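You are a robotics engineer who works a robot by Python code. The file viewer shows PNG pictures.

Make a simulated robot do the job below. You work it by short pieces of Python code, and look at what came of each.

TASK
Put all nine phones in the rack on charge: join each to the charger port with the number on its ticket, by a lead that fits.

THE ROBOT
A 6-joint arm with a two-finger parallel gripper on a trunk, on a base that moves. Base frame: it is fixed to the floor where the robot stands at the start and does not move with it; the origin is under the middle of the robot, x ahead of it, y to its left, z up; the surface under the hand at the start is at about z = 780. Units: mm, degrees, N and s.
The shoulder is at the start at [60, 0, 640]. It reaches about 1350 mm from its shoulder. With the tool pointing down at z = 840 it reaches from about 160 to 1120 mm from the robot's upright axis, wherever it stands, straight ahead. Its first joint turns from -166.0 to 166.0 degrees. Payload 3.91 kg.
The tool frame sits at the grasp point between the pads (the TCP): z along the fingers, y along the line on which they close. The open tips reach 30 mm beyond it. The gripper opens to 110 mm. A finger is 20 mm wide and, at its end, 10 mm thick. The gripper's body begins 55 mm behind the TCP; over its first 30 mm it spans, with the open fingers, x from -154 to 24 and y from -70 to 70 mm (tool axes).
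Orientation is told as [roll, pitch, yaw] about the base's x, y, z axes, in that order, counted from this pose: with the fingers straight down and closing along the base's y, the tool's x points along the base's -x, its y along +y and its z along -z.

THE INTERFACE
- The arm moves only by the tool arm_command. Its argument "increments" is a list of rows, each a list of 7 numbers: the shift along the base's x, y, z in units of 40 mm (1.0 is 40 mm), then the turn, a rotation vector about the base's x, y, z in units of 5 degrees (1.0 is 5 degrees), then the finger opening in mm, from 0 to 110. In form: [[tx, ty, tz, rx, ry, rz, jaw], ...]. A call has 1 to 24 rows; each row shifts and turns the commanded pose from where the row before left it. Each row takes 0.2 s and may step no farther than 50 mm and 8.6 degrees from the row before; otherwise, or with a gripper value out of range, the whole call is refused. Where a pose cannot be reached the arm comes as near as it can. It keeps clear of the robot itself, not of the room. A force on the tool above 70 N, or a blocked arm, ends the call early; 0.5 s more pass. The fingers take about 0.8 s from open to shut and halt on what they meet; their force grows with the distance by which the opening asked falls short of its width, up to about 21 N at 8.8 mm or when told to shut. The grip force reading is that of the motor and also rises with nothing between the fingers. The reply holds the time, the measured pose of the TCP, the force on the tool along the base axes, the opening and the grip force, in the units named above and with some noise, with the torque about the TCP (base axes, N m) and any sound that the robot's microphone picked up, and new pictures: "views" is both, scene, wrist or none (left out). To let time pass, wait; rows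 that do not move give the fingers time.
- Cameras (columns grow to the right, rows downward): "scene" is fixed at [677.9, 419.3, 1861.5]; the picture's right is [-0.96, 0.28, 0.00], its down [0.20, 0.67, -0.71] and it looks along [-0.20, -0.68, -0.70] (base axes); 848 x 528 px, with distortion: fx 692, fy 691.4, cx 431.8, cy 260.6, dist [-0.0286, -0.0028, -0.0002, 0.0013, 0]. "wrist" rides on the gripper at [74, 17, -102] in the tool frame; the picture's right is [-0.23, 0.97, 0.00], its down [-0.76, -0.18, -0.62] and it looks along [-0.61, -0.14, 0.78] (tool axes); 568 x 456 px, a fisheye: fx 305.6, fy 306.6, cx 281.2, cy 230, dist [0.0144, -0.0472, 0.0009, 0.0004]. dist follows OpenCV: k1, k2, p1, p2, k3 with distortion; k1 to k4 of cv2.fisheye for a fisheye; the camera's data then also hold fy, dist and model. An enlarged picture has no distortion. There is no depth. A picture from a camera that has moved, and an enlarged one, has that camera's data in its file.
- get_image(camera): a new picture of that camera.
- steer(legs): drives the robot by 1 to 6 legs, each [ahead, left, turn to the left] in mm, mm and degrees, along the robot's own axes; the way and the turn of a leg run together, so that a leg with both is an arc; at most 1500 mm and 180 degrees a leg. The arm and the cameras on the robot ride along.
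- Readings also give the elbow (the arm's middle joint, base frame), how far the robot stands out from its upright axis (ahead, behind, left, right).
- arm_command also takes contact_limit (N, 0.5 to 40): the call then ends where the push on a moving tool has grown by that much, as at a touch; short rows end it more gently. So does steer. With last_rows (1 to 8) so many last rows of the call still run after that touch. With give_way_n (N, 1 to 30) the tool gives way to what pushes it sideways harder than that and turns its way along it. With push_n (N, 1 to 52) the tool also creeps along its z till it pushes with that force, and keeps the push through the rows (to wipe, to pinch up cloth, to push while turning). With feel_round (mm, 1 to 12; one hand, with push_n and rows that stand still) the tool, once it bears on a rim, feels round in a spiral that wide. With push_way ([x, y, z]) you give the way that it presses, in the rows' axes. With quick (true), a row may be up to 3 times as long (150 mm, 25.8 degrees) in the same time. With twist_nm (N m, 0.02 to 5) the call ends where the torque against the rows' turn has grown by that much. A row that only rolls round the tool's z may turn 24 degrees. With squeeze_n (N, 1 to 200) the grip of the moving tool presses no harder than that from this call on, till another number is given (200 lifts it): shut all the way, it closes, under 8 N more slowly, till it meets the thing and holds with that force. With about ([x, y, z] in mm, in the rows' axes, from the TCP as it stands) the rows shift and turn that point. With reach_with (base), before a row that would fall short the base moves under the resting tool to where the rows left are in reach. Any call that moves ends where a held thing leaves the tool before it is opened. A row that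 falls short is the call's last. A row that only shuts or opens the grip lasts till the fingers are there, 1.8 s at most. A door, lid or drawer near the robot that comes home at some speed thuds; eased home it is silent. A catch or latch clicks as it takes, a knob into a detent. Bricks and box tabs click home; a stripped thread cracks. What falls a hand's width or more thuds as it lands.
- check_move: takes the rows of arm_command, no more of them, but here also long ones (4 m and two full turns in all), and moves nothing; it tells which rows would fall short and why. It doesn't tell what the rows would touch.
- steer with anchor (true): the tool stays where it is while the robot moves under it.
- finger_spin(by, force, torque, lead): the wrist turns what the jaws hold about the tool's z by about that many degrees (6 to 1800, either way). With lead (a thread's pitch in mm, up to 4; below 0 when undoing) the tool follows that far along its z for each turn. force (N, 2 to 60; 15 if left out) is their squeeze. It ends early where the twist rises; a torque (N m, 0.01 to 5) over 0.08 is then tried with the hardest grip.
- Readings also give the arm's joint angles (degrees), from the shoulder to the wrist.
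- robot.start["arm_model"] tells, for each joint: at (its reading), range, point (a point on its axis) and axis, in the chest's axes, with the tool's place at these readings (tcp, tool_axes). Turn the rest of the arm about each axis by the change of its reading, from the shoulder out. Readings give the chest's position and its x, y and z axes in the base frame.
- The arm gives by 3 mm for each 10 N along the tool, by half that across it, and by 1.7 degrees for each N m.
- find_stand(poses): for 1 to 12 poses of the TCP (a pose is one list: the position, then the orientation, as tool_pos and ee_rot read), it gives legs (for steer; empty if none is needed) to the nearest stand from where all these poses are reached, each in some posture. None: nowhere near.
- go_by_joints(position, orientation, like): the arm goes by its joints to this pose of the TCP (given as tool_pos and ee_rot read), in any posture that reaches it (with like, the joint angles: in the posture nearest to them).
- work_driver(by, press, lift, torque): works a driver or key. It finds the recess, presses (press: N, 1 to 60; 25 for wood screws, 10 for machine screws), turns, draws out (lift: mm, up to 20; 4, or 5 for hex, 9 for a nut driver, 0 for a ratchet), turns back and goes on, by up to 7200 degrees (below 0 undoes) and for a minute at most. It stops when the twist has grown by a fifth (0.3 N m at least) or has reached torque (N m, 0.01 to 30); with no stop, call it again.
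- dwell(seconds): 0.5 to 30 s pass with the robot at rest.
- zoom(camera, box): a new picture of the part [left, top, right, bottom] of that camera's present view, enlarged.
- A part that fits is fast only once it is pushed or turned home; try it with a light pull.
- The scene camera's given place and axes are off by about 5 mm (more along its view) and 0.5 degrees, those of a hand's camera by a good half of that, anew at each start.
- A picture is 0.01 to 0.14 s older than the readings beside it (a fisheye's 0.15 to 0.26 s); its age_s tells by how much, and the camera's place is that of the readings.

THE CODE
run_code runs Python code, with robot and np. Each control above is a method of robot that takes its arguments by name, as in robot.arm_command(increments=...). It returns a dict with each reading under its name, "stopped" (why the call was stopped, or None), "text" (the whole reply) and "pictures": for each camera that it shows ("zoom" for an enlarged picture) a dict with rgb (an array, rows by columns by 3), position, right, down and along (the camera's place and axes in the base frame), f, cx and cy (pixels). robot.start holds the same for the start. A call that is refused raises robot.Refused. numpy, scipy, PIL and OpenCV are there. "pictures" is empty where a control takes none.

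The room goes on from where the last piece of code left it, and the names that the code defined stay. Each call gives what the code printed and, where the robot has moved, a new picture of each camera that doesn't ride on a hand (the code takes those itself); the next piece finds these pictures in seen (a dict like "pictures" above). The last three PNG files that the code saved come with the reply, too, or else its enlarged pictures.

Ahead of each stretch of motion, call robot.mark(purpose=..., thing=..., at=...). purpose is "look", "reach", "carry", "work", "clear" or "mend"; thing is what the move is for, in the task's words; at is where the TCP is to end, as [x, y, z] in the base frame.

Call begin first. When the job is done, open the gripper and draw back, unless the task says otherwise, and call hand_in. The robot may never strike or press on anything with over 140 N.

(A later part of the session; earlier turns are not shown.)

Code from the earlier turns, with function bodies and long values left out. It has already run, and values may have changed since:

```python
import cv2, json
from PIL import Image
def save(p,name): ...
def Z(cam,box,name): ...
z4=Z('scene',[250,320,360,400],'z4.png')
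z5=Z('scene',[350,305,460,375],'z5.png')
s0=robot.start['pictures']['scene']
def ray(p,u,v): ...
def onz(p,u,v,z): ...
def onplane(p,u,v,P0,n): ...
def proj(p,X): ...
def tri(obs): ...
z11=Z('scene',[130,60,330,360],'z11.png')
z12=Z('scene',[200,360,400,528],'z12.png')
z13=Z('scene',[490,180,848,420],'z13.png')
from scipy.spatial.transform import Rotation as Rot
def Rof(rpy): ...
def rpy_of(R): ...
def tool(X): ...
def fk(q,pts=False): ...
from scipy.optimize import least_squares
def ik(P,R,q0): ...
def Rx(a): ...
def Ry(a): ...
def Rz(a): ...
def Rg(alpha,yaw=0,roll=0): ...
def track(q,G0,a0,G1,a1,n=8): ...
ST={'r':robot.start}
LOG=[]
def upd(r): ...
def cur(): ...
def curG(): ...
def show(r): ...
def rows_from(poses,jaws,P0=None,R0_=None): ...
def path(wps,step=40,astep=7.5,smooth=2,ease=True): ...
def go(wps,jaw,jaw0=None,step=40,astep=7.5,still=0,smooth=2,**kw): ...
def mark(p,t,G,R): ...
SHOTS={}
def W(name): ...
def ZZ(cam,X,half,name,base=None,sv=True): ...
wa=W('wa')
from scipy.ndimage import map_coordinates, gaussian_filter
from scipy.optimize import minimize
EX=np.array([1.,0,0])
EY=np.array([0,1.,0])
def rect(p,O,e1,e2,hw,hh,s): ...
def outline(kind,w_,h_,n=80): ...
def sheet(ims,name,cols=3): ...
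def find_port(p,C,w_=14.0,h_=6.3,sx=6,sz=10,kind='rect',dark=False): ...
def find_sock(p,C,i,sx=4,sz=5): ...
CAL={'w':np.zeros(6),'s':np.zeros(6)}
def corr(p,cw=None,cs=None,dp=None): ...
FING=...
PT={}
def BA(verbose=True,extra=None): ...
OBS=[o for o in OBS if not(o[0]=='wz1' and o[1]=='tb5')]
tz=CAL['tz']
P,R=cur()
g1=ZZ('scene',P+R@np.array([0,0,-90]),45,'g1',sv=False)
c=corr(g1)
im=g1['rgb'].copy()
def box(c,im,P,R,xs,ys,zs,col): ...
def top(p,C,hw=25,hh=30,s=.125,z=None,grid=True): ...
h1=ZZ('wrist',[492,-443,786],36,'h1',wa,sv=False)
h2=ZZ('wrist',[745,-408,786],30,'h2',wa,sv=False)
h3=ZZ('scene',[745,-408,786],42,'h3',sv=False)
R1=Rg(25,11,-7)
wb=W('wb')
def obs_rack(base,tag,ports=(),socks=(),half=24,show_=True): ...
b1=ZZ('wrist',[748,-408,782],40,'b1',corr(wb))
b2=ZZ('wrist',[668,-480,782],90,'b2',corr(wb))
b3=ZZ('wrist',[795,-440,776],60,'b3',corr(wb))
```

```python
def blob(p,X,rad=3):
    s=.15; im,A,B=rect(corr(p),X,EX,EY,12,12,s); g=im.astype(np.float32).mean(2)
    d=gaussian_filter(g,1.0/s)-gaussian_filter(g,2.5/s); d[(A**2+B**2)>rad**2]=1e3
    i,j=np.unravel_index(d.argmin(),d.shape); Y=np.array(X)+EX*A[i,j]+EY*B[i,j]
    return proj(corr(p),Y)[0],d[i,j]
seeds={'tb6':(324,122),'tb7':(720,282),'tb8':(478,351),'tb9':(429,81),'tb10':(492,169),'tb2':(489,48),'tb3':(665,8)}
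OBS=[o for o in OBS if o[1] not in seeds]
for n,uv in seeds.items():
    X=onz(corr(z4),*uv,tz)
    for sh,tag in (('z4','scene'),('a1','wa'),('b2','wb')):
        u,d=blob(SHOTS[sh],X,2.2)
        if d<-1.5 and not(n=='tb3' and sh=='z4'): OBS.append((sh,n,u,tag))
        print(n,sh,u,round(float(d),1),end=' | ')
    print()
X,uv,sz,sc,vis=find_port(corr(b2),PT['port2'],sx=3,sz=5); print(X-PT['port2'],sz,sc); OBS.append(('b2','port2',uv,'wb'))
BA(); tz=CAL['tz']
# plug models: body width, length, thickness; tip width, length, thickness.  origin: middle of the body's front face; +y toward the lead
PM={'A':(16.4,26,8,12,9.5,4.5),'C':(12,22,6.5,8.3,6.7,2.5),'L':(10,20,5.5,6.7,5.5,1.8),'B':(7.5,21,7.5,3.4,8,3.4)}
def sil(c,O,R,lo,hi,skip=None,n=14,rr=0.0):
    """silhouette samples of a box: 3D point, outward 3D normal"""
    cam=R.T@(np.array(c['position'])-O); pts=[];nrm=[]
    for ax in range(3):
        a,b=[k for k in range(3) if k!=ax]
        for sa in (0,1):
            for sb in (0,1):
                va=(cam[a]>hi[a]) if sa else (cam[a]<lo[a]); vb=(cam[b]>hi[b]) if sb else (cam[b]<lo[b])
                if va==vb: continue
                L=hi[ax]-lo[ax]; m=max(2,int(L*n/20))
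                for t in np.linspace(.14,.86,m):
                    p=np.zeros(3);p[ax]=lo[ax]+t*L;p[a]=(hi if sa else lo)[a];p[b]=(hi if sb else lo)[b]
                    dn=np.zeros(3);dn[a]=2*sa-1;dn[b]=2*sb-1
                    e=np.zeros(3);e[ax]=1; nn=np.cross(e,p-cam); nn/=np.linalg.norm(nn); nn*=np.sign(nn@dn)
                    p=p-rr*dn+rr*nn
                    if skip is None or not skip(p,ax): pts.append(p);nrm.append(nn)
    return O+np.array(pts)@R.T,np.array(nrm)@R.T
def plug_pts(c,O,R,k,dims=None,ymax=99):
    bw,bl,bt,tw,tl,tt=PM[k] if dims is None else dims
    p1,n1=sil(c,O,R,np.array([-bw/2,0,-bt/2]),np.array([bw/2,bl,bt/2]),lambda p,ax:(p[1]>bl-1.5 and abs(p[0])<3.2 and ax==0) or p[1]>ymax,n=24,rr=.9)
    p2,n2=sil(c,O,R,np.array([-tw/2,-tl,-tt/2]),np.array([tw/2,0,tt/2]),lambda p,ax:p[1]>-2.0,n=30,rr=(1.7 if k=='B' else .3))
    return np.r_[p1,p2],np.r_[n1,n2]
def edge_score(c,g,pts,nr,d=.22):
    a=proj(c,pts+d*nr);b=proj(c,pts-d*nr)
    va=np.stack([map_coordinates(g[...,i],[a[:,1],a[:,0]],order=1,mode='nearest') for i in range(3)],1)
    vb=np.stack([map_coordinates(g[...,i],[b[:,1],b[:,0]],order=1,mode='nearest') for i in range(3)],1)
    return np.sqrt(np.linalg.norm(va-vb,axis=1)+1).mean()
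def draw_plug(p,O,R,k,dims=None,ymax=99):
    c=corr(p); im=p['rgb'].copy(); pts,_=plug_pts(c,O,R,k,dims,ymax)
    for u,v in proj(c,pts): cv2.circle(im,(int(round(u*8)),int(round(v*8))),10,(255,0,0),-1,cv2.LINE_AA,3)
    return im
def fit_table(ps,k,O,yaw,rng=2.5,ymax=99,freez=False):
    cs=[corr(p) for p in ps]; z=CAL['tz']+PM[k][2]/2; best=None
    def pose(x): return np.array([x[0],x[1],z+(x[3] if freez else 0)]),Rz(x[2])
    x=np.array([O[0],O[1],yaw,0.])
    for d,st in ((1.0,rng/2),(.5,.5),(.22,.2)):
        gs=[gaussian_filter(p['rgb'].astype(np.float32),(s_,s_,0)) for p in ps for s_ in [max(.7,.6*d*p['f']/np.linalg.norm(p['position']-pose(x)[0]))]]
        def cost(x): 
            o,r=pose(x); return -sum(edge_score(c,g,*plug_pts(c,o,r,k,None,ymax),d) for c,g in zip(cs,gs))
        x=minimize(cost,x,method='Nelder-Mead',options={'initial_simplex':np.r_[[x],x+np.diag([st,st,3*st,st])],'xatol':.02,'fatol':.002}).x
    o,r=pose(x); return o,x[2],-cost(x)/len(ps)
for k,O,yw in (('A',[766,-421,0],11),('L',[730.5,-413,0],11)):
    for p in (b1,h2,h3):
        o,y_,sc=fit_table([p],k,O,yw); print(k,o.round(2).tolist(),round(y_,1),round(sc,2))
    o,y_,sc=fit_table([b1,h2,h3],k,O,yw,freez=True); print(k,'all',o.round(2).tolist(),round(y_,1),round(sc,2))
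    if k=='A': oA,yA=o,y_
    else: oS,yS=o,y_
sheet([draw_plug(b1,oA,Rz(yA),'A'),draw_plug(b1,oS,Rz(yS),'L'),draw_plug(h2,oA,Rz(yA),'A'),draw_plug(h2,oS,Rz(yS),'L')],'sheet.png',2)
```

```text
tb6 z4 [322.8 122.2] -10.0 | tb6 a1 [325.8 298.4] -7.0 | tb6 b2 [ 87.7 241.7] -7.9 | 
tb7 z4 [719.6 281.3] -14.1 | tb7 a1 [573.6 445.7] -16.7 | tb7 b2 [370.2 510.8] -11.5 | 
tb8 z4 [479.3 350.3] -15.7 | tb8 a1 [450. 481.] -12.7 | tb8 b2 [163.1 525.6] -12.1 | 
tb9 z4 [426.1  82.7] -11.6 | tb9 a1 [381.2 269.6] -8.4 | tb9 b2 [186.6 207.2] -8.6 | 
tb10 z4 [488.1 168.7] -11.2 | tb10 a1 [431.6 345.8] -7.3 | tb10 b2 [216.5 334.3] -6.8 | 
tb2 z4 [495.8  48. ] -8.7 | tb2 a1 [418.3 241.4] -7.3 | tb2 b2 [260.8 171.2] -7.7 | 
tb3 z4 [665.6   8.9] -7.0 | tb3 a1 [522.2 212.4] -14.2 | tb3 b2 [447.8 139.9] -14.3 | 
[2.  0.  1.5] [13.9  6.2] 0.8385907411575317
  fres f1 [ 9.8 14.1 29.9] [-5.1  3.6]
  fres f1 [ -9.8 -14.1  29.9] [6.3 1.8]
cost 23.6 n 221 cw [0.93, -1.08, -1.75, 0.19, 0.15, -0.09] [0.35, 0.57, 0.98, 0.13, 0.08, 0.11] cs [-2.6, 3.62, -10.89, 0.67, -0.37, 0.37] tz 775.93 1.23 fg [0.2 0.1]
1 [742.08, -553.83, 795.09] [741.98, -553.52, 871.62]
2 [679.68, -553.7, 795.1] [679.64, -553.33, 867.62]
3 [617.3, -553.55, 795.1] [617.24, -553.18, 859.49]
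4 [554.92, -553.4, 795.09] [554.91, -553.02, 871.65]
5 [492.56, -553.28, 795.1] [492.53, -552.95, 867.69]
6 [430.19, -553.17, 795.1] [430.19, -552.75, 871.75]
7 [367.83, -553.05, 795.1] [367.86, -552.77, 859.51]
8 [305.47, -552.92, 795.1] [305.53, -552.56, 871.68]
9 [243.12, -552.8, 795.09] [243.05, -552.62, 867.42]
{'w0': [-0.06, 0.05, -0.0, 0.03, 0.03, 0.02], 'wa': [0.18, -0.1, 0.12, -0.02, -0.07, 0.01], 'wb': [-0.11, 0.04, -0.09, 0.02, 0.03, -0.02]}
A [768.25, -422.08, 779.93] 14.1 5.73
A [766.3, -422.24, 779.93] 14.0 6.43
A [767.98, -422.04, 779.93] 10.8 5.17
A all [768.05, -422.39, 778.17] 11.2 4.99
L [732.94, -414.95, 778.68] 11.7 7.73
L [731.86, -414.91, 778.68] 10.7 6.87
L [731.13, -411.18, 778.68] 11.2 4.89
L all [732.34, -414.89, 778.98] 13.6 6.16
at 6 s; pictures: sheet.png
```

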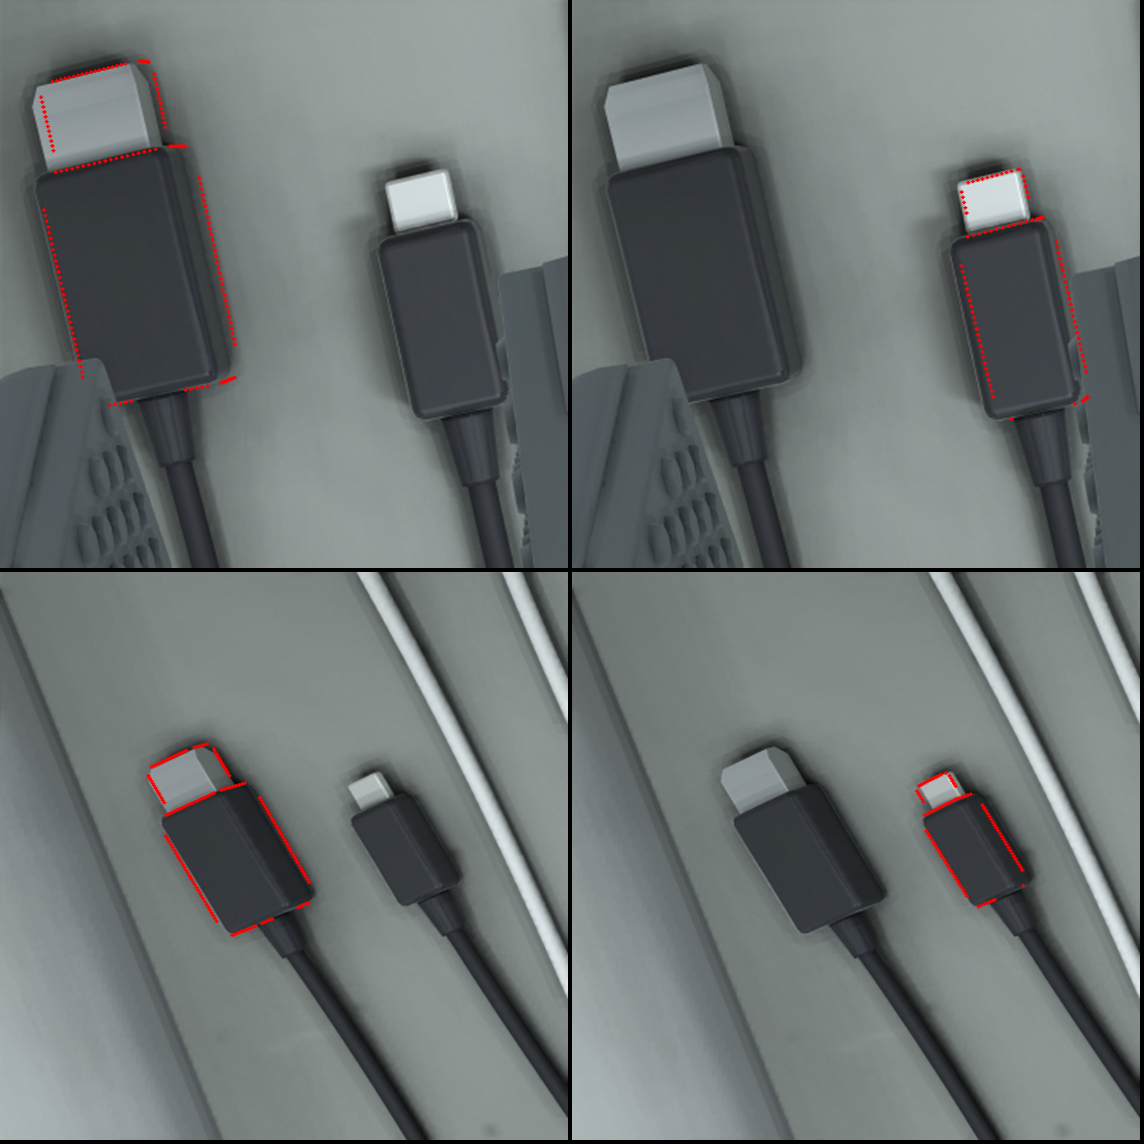

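```python
_corr=corr
def corr(p,cw=None,cs=None,dp=None):
    if dp is None and cw is None and p.get('tag') in CAL.get('dp',{}): dp=CAL['dp'][p['tag']]
    if p.get('done'): return p
    q=_corr(p,cw,cs,dp); q['done']=True; return q
for nm in ('a1','a2','a3','h1','h2','f1'): SHOTS[nm]['tag']='wa'
for nm in ('b1','b2','b3'): SHOTS[nm]['tag']='wb'
def fit_dims(ps,k,O,yaw):
    cs=[corr(p) for p in ps]; n=len(ps)
    x=np.r_[O[0],O[1],yaw,PM[k],np.zeros(2*(n-1))]
    def poses(x): return [(np.array([x[0],x[1],CAL['tz']+x[5]/2])+(np.r_[x[9+2*(i-1):11+2*(i-1)],0] if i else 0),Rz(x[2])) for i in range(n)]
    for d in (.8,.45,.25):
        gs=[gaussian_filter(p['rgb'].astype(np.float32),(s_,s_,0)) for p in ps for s_ in [max(.7,.6*d*p['f']/np.linalg.norm(p['position']-poses(x)[0][0]))]]
        def cost(x): return -sum(edge_score(c,g,*plug_pts(c,o,r,k,x[3:9]),d) for c,g,(o,r) in zip(cs,gs,poses(x)))+.05*np.sum((x[3:9]-PM[k])**2)
        x=minimize(cost,x,method='Powell',bounds=[(v-2*d-.3,v+2*d+.3) for v in x],options={'xtol':.02,'ftol':1e-3}).x
    return x,poses(x)
import time; t0=time.time()
ims=[]
for k,O,yw in (('A',[768.8,-422,0],11.5),('L',[732.9,-415,0],11.5)):
    x,po=fit_dims([b1,h2,h3],k,O,yw); print(k,x.round(2).tolist(),time.time()-t0)
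    ims+=[draw_plug(p,o,r,k,x[3:9])[:527,:568] if p is not h3 else draw_plug(p,o,r,k,x[3:9])[:,140:708] for p,(o,r) in zip([b1,h2,h3],po)]
sheet(ims,'sheet.png',3)
```

```text
A [768.04, -422.34, 12.33, 15.27, 25.61, 8.3, 12.02, 9.01, 4.81, -0.83, -0.33, -0.13, 0.69] 57.46157908439636
L [732.65, -414.83, 12.35, 10.18, 19.96, 6.49, 6.5, 5.45, 2.11, -0.47, -0.27, -0.49, 0.1] 103.34417009353638
at 6 s; pictures: sheet.png
```

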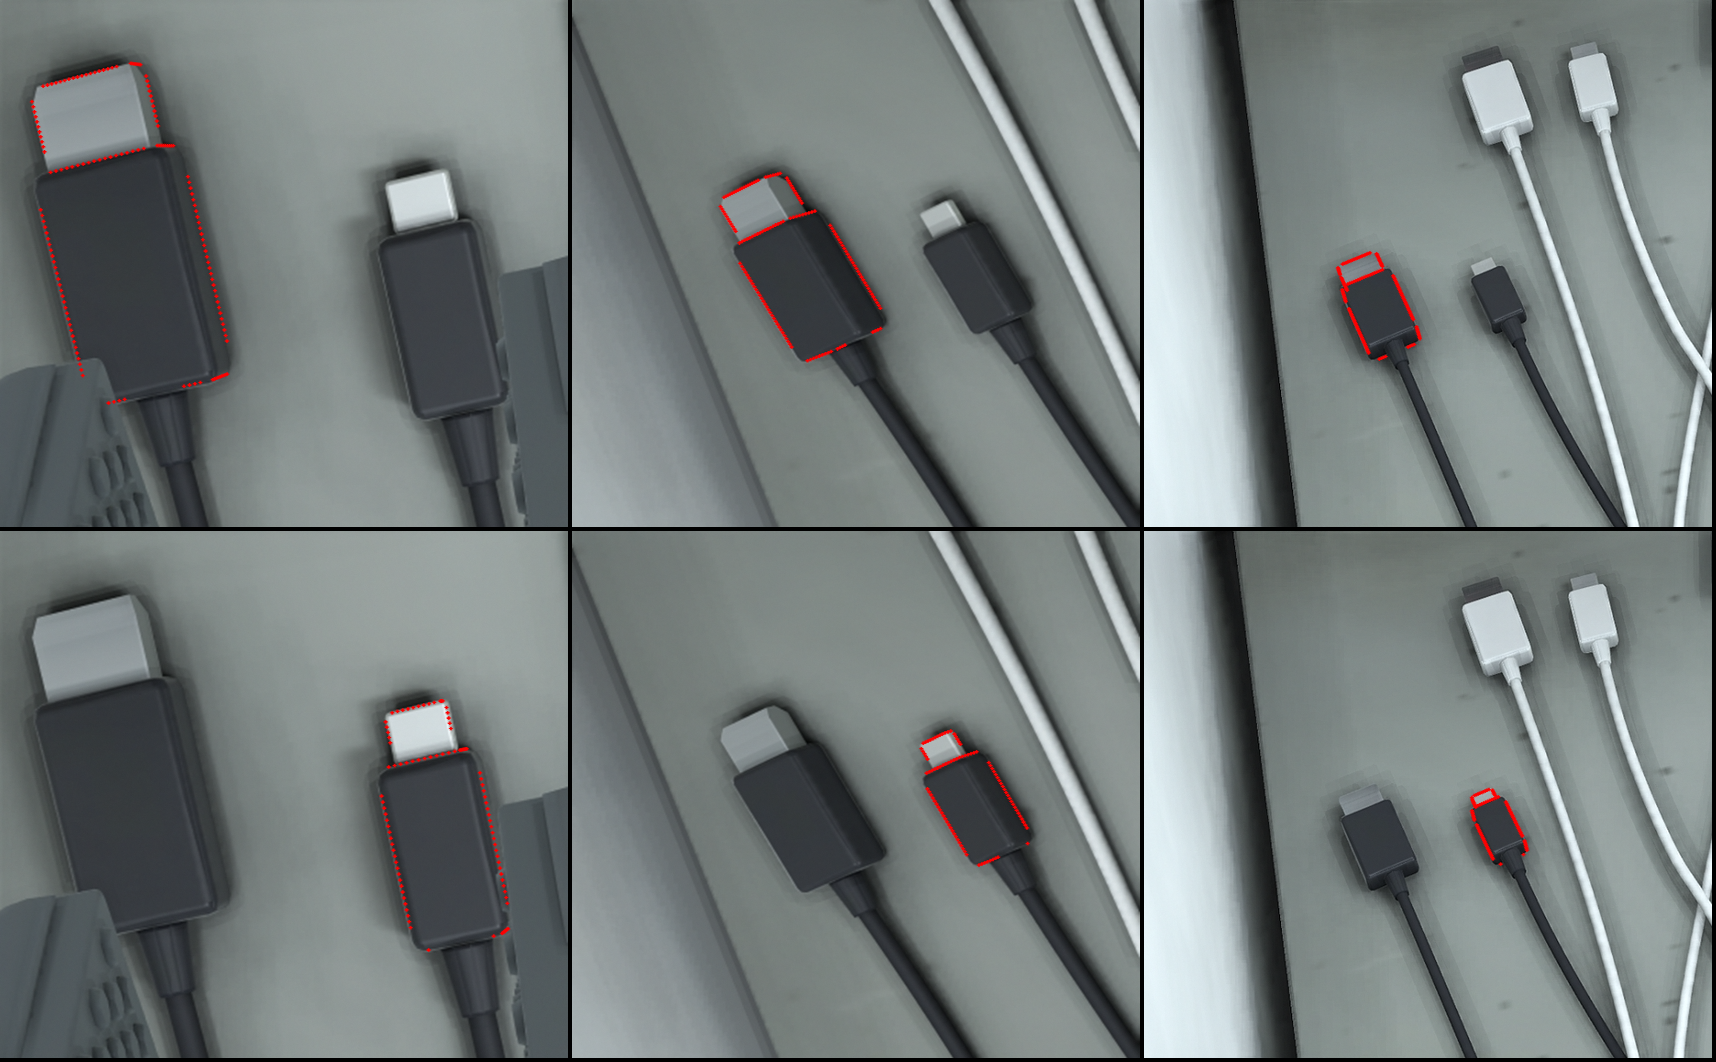

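```python
PM['A']=(16,26,8.2,12,9.2,4.5); PM['L']=(10.4,20,6.4,6.6,5.5,2.0)
print('table edge',onz(corr(b3),282,0,tz),onz(corr(b3),322,567,tz))
R1=Rg(25,12.3,-7); G1=np.array([760.3,-409.1,800])
r=go([([752,-407,825],R1),(G1,R1)],28,step=22,still=2)
wc=W('wc'); wc['tag']='wc'
c1=ZZ('wrist',[752,-415,782],60,'c1',corr(wc))
c2=ZZ('scene',[780,-380,860],60,'c2',corr(s0))
```

```text
table edge [ 796.5 -496.2  775.9] [ 796.6 -390.9  775.9]
t 7.8 stop None G [759.47, -408.55, 797.48] rot [-7.7, 24.6, 99.3] F [0.6, 0.3, -0.6] T [-0.03, 0.02, 0.01] gap 28.2 0.0 q [26.0, 16.0, 0.0, 99.0, -21.4, 45.7, -114.5]
   > mean force: [-0.42, 0.18, 0.23]
   > joints allow a turn about the tool's z of: [280.0, -50.0]
at 8 s; pictures: scene, wc.png, c1.png, c2.png
```

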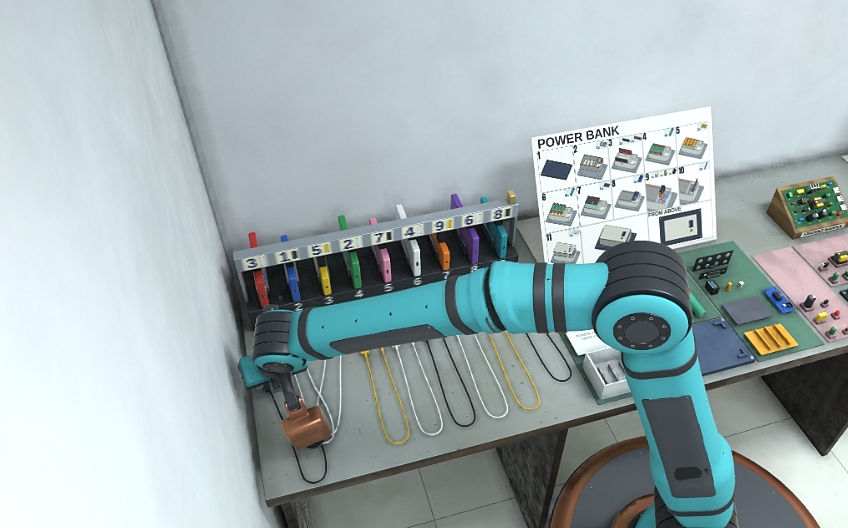

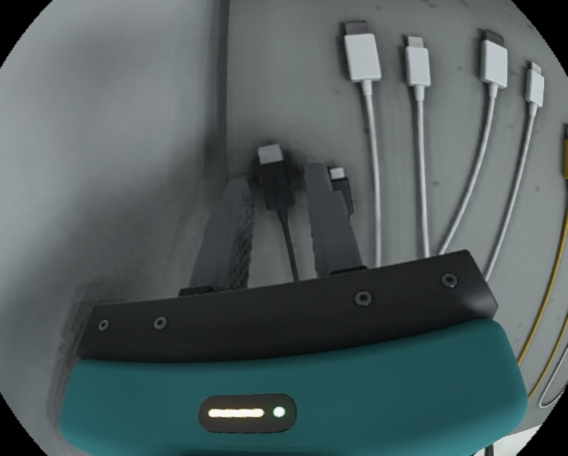

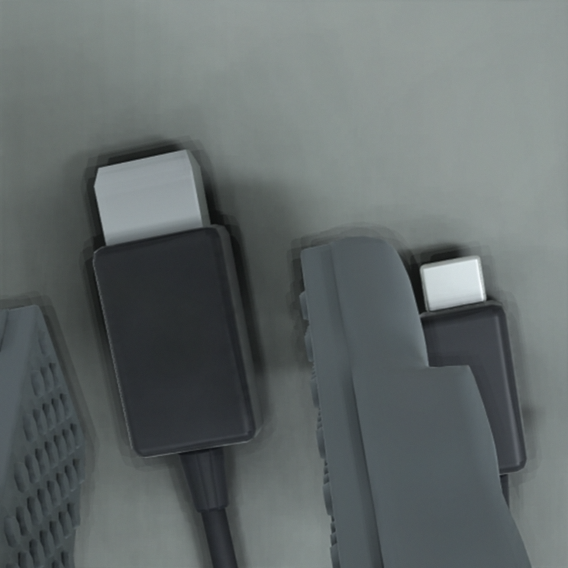

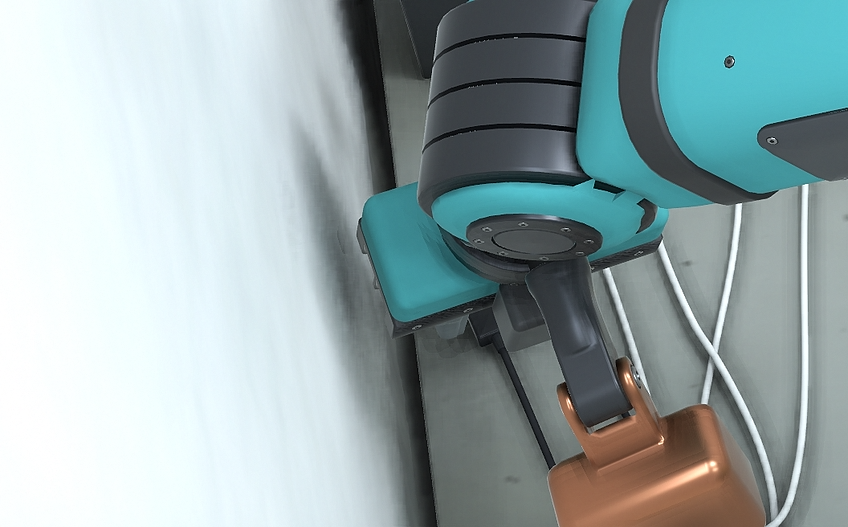

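```python
for i in range(4):
    p=robot.get_image(camera='wrist')['pictures']['wrist']; print(np.round(p['position'],2).tolist(),np.round(p['along'],4).tolist())
def fit_plug(ps,k,O,R,dofs,ymax=99,stages=(1.0,.5,.22),prior=None,mask=None):
    """dofs: list of 6-vectors (shift in base, turn in base about O)"""
    cs=[corr(p) for p in ps]; D=np.array(dofs,float); x=np.zeros(len(D)); O=np.array(O,float)
    def pose(x):
        v=x@D; return O+v[:3],Rot.from_rotvec(np.radians(v[3:])).as_matrix()@R
    for d in stages:
        o,r=pose(x); loc=[]
        for p,c in zip(ps,cs):
            pts,nr=plug_pts(c,o,r,k,None,ymax); pl=(pts-o)@r; nl=nr@r
            if mask is not None: m=mask(pl); pl=pl[m]; nl=nl[m]
            s_=max(.7,.6*d*p['f']/abs((o-c['position'])@c['along']))
            loc.append((pl,nl,gaussian_filter(p['rgb'].astype(np.float32),(s_,s_,0))))
        def cost(x):
            o,r=pose(x); return -sum(edge_score(c,g,o+pl@r.T,nl@r.T,d) for c,(pl,nl,g) in zip(cs,loc))+(0 if prior is None else float(np.sum((x/np.array(prior))**2))*.1)
        x=minimize(cost,x,method='Nelder-Mead',options={'initial_simplex':np.r_[[x],x+np.eye(len(x))*d],'xatol':.02,'fatol':.002}).x
    o,r=pose(x); return o,r,-cost(x)/len(ps),x
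TD=[[1,0,0,0,0,0],[0,1,0,0,0,0],[0,0,0,0,0,2.5]]
def yawof(r): return np.degrees(np.arctan2(-r[0,1],r[1,1]))
def on_table(ps,k,xy,yaw,**kw):
    o,r,sc,x=fit_plug(ps,k,[xy[0],xy[1],CAL['tz']+PM[k][2]/2],Rz(yaw),TD,**kw); return o,yawof(r),sc
t0=time.time()
o,yw,sc=on_table([c1],'A',[768,-422.3],12.3); print(o.round(2).tolist(),yw,sc,time.time()-t0)
P,R=cur(); print('plug in tool',R.T@(o-P), R.T@(o+Rz(yw)@np.array([0,21,0])-P))
Image.fromarray(draw_plug(c1,o,Rz(yw),'A')).save('d.png')
```

```text
[728.1, -428.7, 940.1] [0.2049, 0.2716, -0.9404]
[728.1, -428.7, 940.1] [0.2049, 0.2716, -0.9404]
[728.1, -428.7, 940.1] [0.2049, 0.2716, -0.9404]
[728.1, -428.7, 940.1] [0.2049, 0.2716, -0.9404]
[766.5, -421.65, 780.03] 13.22682439738451 6.4876566 0.28339242935180664
plug in tool [ 5.5 -1.9 46.2] [-13.5  -1.6  37.3]
at 8 s; pictures: d.png
```

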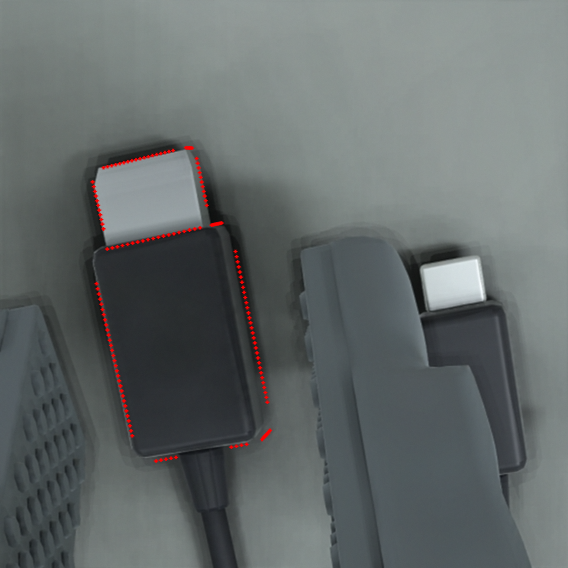

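```python
print(ST['r']['tool_pos'],ST['r']['ee_rot'],ST['r']['joint angles'])
for i in range(4):
    r=robot.dwell(seconds=0.5); p=robot.get_image(camera='wrist')['pictures']['wrist']
    print(r['clock'],r['tool_pos'],r['ee_rot'],r['joint angles'],r['wrist_force'],r['chest position'],r['robot x, y, heading'],np.round(p['position'],2).tolist(),np.round(p['along'],4).tolist())
upd(r)
c3=ZZ('wrist',[752,-415,782],60,'c3',corr(wc),sv=False)
print(cv2.phaseCorrelate(c1['rgb'].mean(2),c3['rgb'].mean(2)))
for l in LOG: print(l['tool_pos'],fk(l['joint angles'])[0]-np.array(l['tool_pos']), np.degrees(Rot.from_matrix(fk(l['joint angles'])[1]@Rof(l['ee_rot']).T).as_rotvec()).round(2).tolist())
```

```text
[754.7, -399.3, 819.1] [-7.7, 24.6, 99.3] [26.0, 16.0, 0.0, 99.0, -21.4, 45.7, -114.5]
8.3 [754.7, -399.2, 819.2] [-7.7, 24.6, 99.3] [26.0, 16.0, 0.0, 99.0, -21.3, 45.7, -114.5] [-0.1, -0.2, 0.4] [62.2, -0.3, 638.7] [0.4, -1.8, -0.1] [728.0, -428.6, 940.2] [0.2052, 0.2719, -0.9402]
8.8 [754.7, -399.2, 819.3] [-7.7, 24.6, 99.3] [26.0, 16.0, 0.0, 99.0, -21.3, 45.7, -114.5] [0.2, 0.0, 0.4] [62.2, -0.3, 638.7] [0.4, -1.8, -0.1] [728.0, -428.7, 940.3] [0.2053, 0.2719, -0.9402]
9.3 [754.7, -399.2, 819.3] [-7.7, 24.6, 99.3] [26.0, 16.0, 0.0, 99.0, -21.3, 45.7, -114.5] [0.6, -0.2, -0.7] [62.2, -0.3, 638.7] [0.4, -1.8, -0.1] [728.0, -428.7, 940.2] [0.2053, 0.2719, -0.9402]
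9.8 [754.7, -399.2, 819.2] [-7.7, 24.6, 99.3] [26.0, 16.0, 0.0, 99.0, -21.3, 45.7, -114.5] [0.4, -0.3, -0.2] [62.2, -0.3, 638.7] [0.4, -1.8, -0.1] [728.0, -428.7, 940.2] [0.2052, 0.2719, -0.9402]
((0.5410215927203126, 0.3353014366570619), 0.6838212080881474)
[468.2, -419.2, 984.2] [-2.3  1.5  3.1] [-0.16, -0.23, 0.02]
[721.4, -391.1, 882.4] [-3.8  1.8  3.3] [-0.05, -0.19, 0.02]
[754.7, -399.3, 819.1] [-3.4  3.6  4.2] [-0.2, -0.18, -0.03]
[754.7, -399.2, 819.2] [-3.3  3.7  4. ] [-0.12, -0.21, -0.07]
at 10 s; pictures: scene, 092_zoom.png
```

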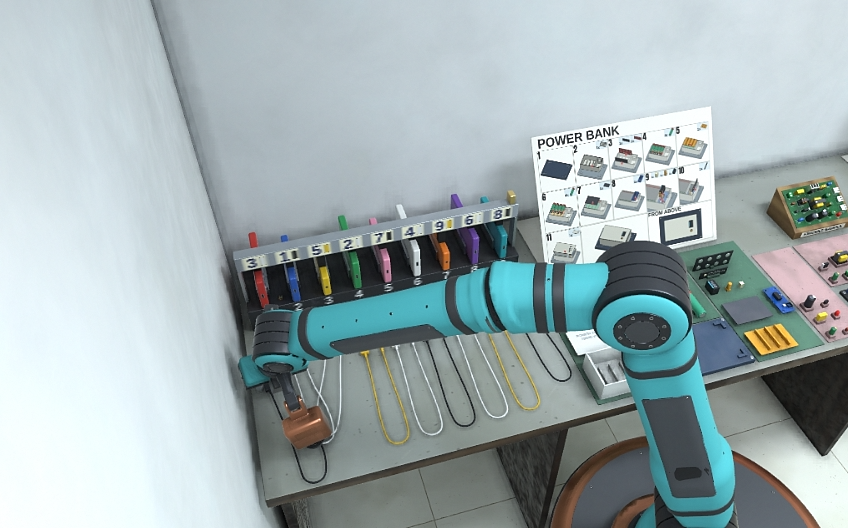

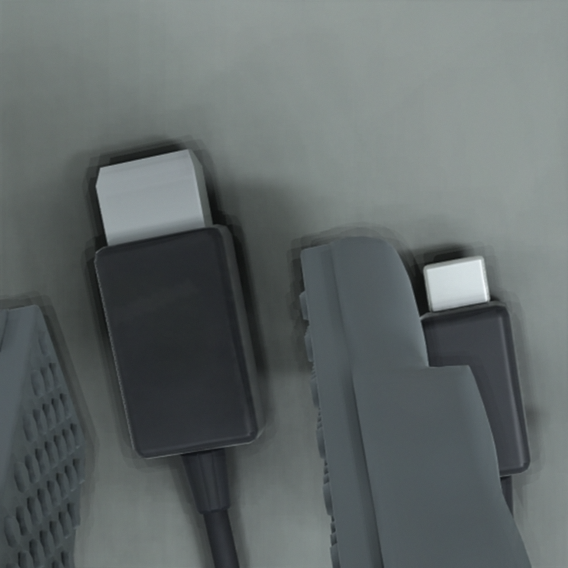

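```python
wc=W('wc'); wc['tag']='wc'
def obs_tb(base,tag,names,half=40,rad=3,thr=-4):
    for n in names:
        u,v=proj(corr(base),PT[n])[0]
        if not(10<u<560 and 0<v<330): continue
        nm=f'{tag}_{n}'; p=ZZ('wrist',PT[n],half,nm,corr(base),sv=False); p['tag']=tag
        uv,d=blob(p,PT[n],rad); Y=onz(corr(p),*uv,PT[n][2]); print(n,(Y-PT[n]).round(2).tolist(),round(float(d),1))
        if d<thr: OBS.append((nm,n,uv,tag))
obs_tb(wc,'wc',['tb6','tb7','tb8','tb9','tb10','tb2'])
c3['tag']='wc'
# plug corners as shared points (top face, front of the tip and of the body)
ims=[top(p,[752,-412,tz+8],30,24,.1) for p in (c3,b1,h2,h3)]
sheet(ims,'sheet.png',2)
```

```text
tb6 [-1.8, 0.9, 0.0] -8.0
tb7 [-1.64, 1.04, 0.0] -11.0
tb8 [-1.34, 0.9, 0.0] -13.7
tb9 [-1.65, 1.05, 0.0] -9.4
tb10 [-1.49, 0.9, 0.0] -8.9
tb2 [-2.25, 1.2, 0.0] -8.9
at 10 s; pictures: wc.png, sheet.png
```

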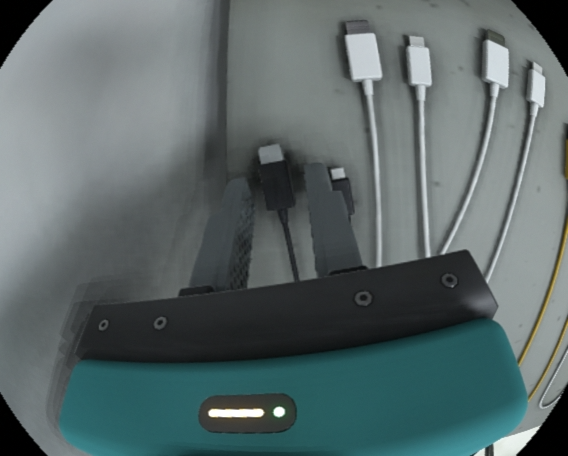

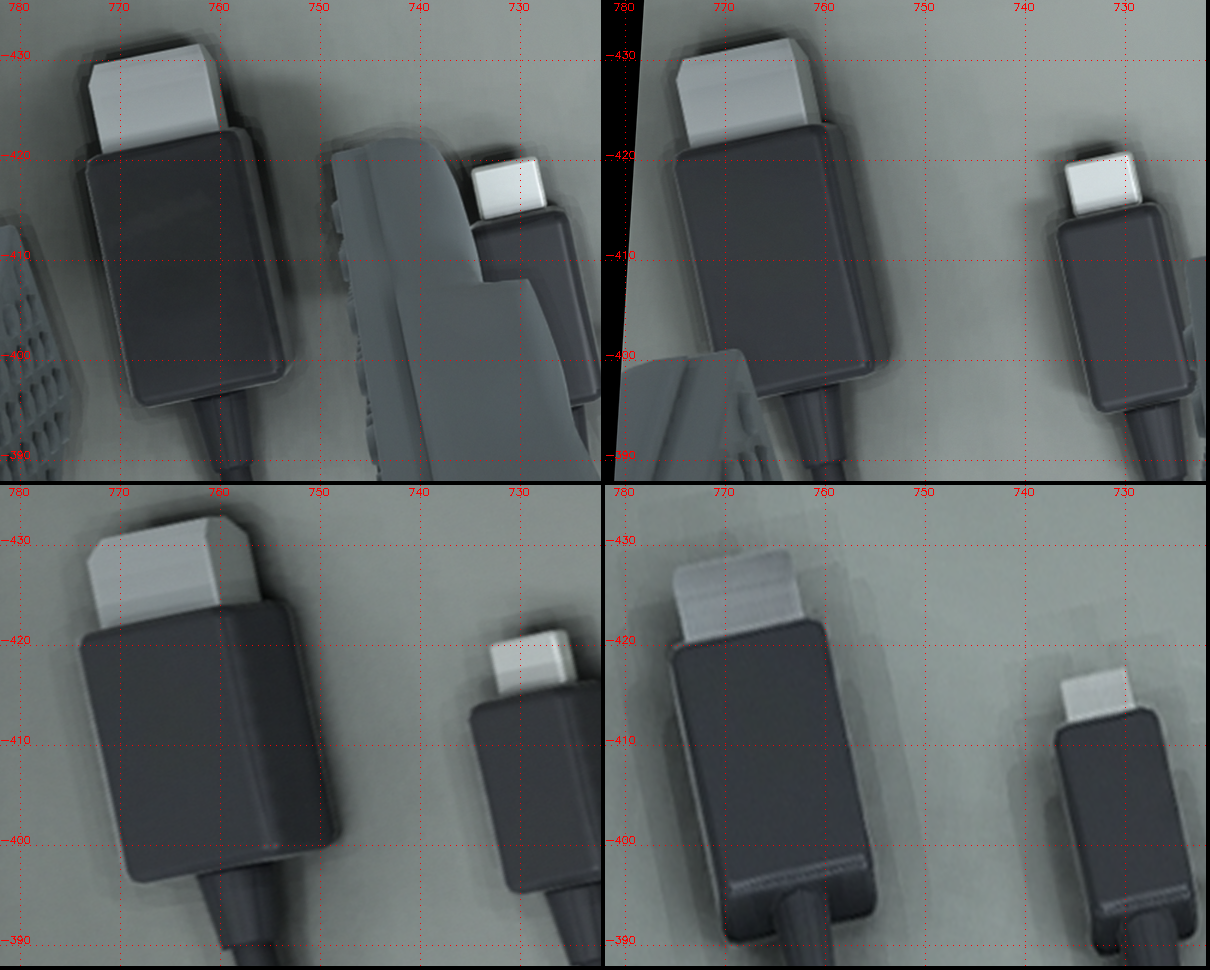

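```python
SIG={'wa':(1.0,.12),'wb':(1.0,.12)}
def BA(verbose=True,extra=None,rep=True):
    names=sorted({o[1] for o in OBS}); poses=sorted({o[3] for o in OBS if o[3]!='scene'})
    X0=[PT[n] if n in PT else tri([(corr(SHOTS[o[0]]),*o[2]) for o in OBS if o[1]==n])[0] for n in names]
    x0=np.r_[CAL['w'],CAL['s'],CAL.get('tz',780),CAL.get('fg',np.zeros(2)),np.ravel(X0),np.ravel([CAL['dp'].get(p,np.zeros(6)) for p in poses])]
    def un(x): return x[:6],x[6:12],x[12],x[13:15],dict(zip(names,x[15:15+3*len(names)].reshape(-1,3))),dict(zip(poses,x[15+3*len(names):].reshape(-1,6)))
    # undistorted bearings, grouped by pose
    grp={}
    for sh,n,uv,ps in OBS:
        p=SHOTS[sh]; o,d=ray(p,*uv); A=np.array([p['right'],p['down'],p['along']],float); c=np.linalg.solve(A.T,d)
        grp.setdefault(ps,[p,[],[],[],[]]); g=grp[ps]; g[1].append(n); g[2].append(c[:2]/c[2]); g[3].append(p['f']/(.5 if n[:4] in('port','sock') else 2.5)); g[4].append(sh)
    def f(x,rp=False):
        cw,cs,tz,fg,X,dp=un(x); r=[]
        for ps,(p,ns,bs,ws,shs) in grp.items():
            c=_corr(p,cw,cs,dp.get(ps)); Y=(np.array([X[n] for n in ns])-c['position'])@np.array([c['right'],c['down'],c['along']]).T
            e=(Y[:,:2]/Y[:,2:]-np.array(bs))*np.minimum(np.array(ws),3000 if ps!='scene' else 1e5)[:,None]; r+=list(e.ravel())
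            if rp:
                for n,sh,ee in zip(ns,shs,e):
                    if np.abs(ee).max()>3: print('  res',sh,n,ee)
        for sh,pt,uv in FING:
            P,R=SHOTS[sh]['tcp']; pt=np.array(pt,float); pt=pt-np.array([np.sign(pt[0])*fg[0],0,fg[1]])
            e=proj(_corr(SHOTS[sh],cw,cs),P+R@pt)[0]-uv; r+=list(e/3)
        r+=list(cw[:3]/2)+list(cw[3:]/.3)+list(cs[:3]/6)+list(cs[3:]/.5)+[(tz-CAL.get('tz0',(780,4))[0])/CAL.get('tz0',(780,4))[1]]+list(fg/.7)
        for k,d in dp.items(): a,b=SIG.get(k,(.3,.06)); r+=list(d[:3]/a)+list(d[3:]/b)
        for n in names:
            if n[:2]=='tb': r.append((X[n][2]-tz)/.1)
        Pp=np.array([X[f'port{i+1}'] for i in range(9)]); Ss=np.array([X[f'sock{i+1}'] for i in range(9)])
        r+=list((Pp[:,2]-Pp[:,2].mean())/.05)+list(np.diff(Pp,2,axis=0).ravel()/.05)
        if extra: r+=extra(X,tz)
        return np.array(r)
    s=least_squares(f,x0,loss='soft_l1',f_scale=2,max_nfev=40); cw,cs,tz,fg,X,dp=un(s.x)
    CAL.update(w=cw,s=cs,tz=tz,fg=fg,dp=dp); PT.update(X)
    if verbose:
        f(s.x,rep); sd=np.sqrt(np.diag(np.linalg.inv(s.jac.T@s.jac)))
        print('cost',round(s.cost,1),'n',len(s.fun),'cw',cw.round(2).tolist(),sd[:6].round(2).tolist(),'cs',cs.round(2).tolist(),'tz',round(tz,2),round(sd[12],2),'fg',fg)
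        for i in (0,4,8): print(i+1,PT[f'port{i+1}'].round(2).tolist(),PT[f'sock{i+1}'].round(2).tolist())
        print({k:v.round(2).tolist() for k,v in list(dp.items())[-8:]})
BA(); tz=CAL['tz']
PM['A']=(15.5,25.5,8.0,12,9.2,4.5); PM['L']=(10.2,19.6,6.4,6.6,5.5,2.0)
o,yw,sc=on_table([c3],'A',[766.5,-421.5],12.3); print(o.round(2).tolist(),yw,sc)
o2,yw2,sc=on_table([c3],'L',[731,-414.5],12.3,mask=lambda p:(p[:,1]<0)|(p[:,0]<0)); print(o2.round(2).tolist(),yw2,sc)
print('across offset of G',(curG()-o)@Rz(yw))
```

```text
cost 18.4 n 239 cw [0.76, -1.67, -1.38, -0.0, 0.24, -0.19] [0.4, 0.62, 0.98, 0.16, 0.11, 0.14] cs [-3.78, -2.6, -11.39, 0.5, -0.36, 0.21] tz 776.81 1.25 fg [0.2 0. ]
1 [741.25, -552.15, 795.65] [741.26, -552.19, 871.78]
5 [492.77, -552.31, 795.65] [492.82, -552.3, 867.91]
9 [244.24, -552.52, 795.65] [244.19, -552.63, 867.7]
{'w0': [-0.04, 0.05, -0.0, 0.02, 0.01, 0.01], 'wa': [0.34, -0.41, 0.41, 0.03, -0.06, 0.02], 'wb': [-1.13, 0.49, -0.29, 0.03, 0.05, -0.04], 'wc': [0.11, -0.05, 0.03, -0.01, -0.01, 0.01]}
[766.3, -421.64, 780.81] 11.325503530818185 7.2902846
[730.85, -414.25, 780.01] 12.642596625935385 10.204735
across offset of G [-4.1 14.3 16.8]
at 10 s; pictures: none, as the robot has not moved
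```

```python
P,R=cur(); G=curG()
r=go([([G[0],G[1]+.3,785],R)],28,step=2.5,contact_limit=3)
P,R=cur()
for pt in [(-10,14.1,30),(-10,24.1,30),(-10,-14.1,30)]: print(P+R@np.array(pt))
c4=ZZ('wrist',[752,-415,782],60,'c4',corr(W('wd')))
```

```text
t 11.3 stop stopped in row 5: the force on the tool changed by as much as was asked; the commanded pose now lies on the row's line, as far along as the tool got G [760.07, -407.25, 792.18] rot [-7.7, 24.6, 99.3] F [-0.2, 0.2, 0.4] T [-0.01, 0.02, 0.01] gap 28.2 0.0 q [26.0, 16.2, 0.0, 99.4, -21.5, 45.2, -114.2]
   > joints allow a turn about the tool's z of: [280.0, -50.0]
   > stopped in row 5: the force on the tool changed by as much as was asked; the commanded pose now lies on the row's line, as far along as the tool got
[ 746.1 -403.6  780.9]
[ 736.4 -405.8  779.7]
[ 773.5 -397.6  784.3]
at 11 s; pictures: scene, wd.png, c4.png
```

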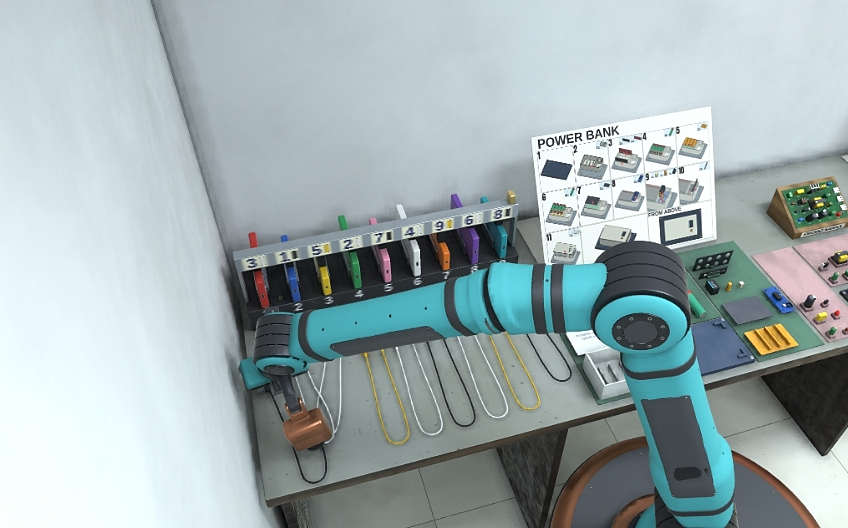

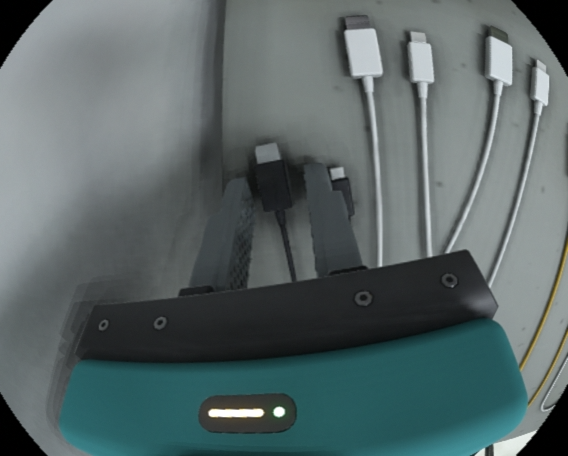

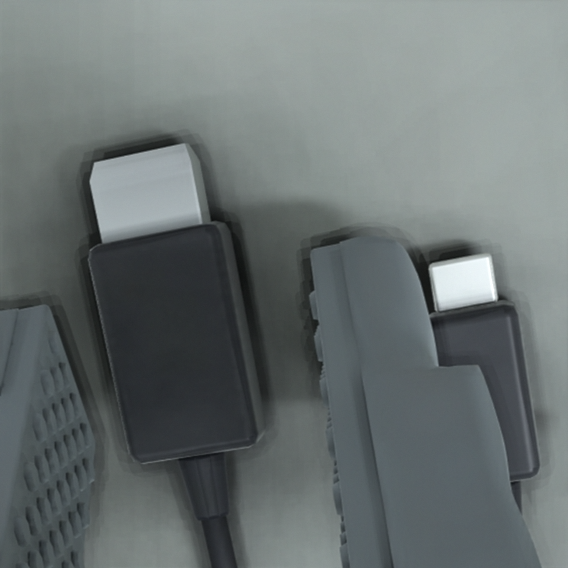

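```python
P,R=cur(); G=curG(); yw=12.0
R2=Rg(25,yw,0); G2=G+Rz(yw)@np.array([-10,-.6,0]); G2[2]=789.4
r=go([(G2,R2)],18.5,jaw0=28,step=2.5,astep=2,still=2)
wd=W('wd'); d1=ZZ('wrist',curG(),60,'d1',corr(wd))
o,yw_,sc=on_table([d1],'A',(curG()+Rz(yw)@np.array([0,-15,0]))[:2],12.3); print(o,yw_,sc,(curG()-o)@Rz(yw_))
```

```text
t 13.3 stop None G [749.38, -408.19, 791.53] rot [0.1, 24.9, 102.1] F [0.7, 0.6, -0.6] T [0.05, 0.01, -0.02] gap 19.0 0.1 q [25.1, 17.2, 0.0, 97.9, -25.5, 51.7, -113.6]
   > mean force: [-0.24, 0.2, -0.07]
   > joints allow a turn about the tool's z of: [280.0, -60.0]
[ 752.  -422.3  780.8] 9.422091604503828 8.333111 [-0.3 14.4 10.7]
at 13 s; pictures: scene, wd.png, d1.png
```

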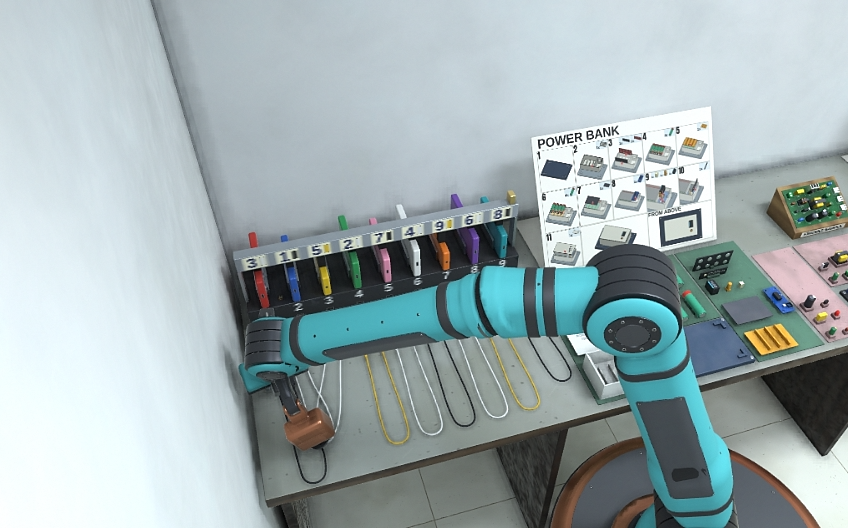

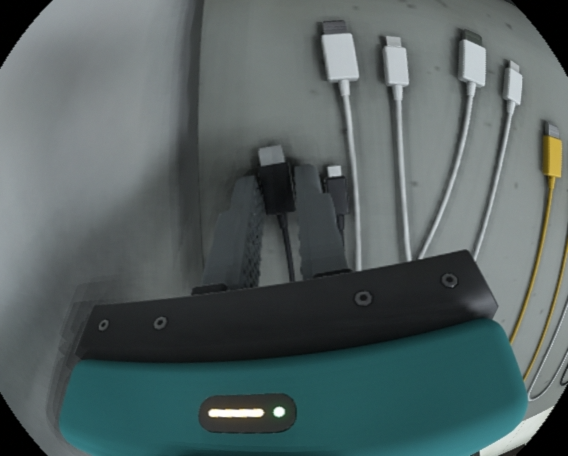

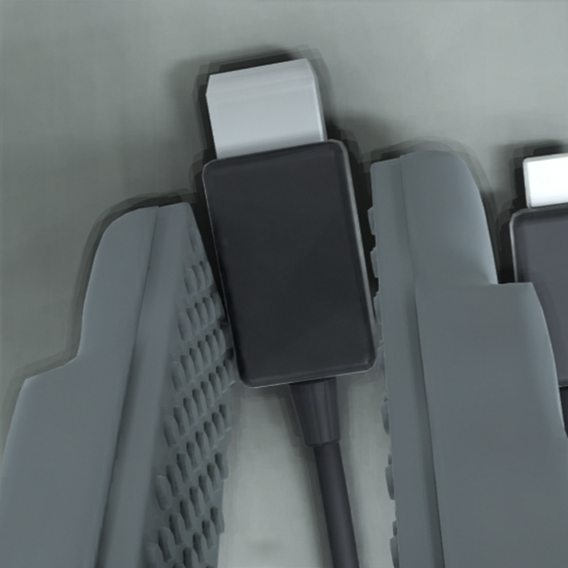

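```python
def nudge(d,jaw,n=1,still=2,rv=(0,0,0),**kw):
    rows=[[*(np.array(d,float)/40/n),*(np.array(rv,float)/5/n),jaw]]*n+[[0,0,0,0,0,0,jaw]]*still
    G0=curG(); r=upd(robot.arm_command(increments=[[float(v) for v in x] for x in rows],**kw)); show(r); print('   moved',(curG()-G0).round(2).tolist()); return r
rows=[[0,0,-2.2/40,0,0,0,19],[0,0,0,0,0,0,19],[0,0,0,0,0,0,0],[0,0,0,0,0,0,0],[0,0,0,0,0,0,0]]
r=upd(robot.arm_command(increments=rows)); show(r)
we=W('we'); e1=ZZ('wrist',curG(),50,'e1',corr(we))
```

```text
t 14.6 stop None G [749.42, -408.68, 790.13] rot [0.0, 24.9, 102.1] F [0.0, 1.7, 3.7] T [0.07, -0.07, 0.03] gap 15.1 21.1 q [25.2, 17.3, 0.0, 97.9, -25.3, 51.6, -113.7]
   > mean force: [0.59, 0.62, 3.62]
   > joints allow a turn about the tool's z of: [280.0, -60.0]
at 15 s; pictures: scene, we.png, e1.png
```

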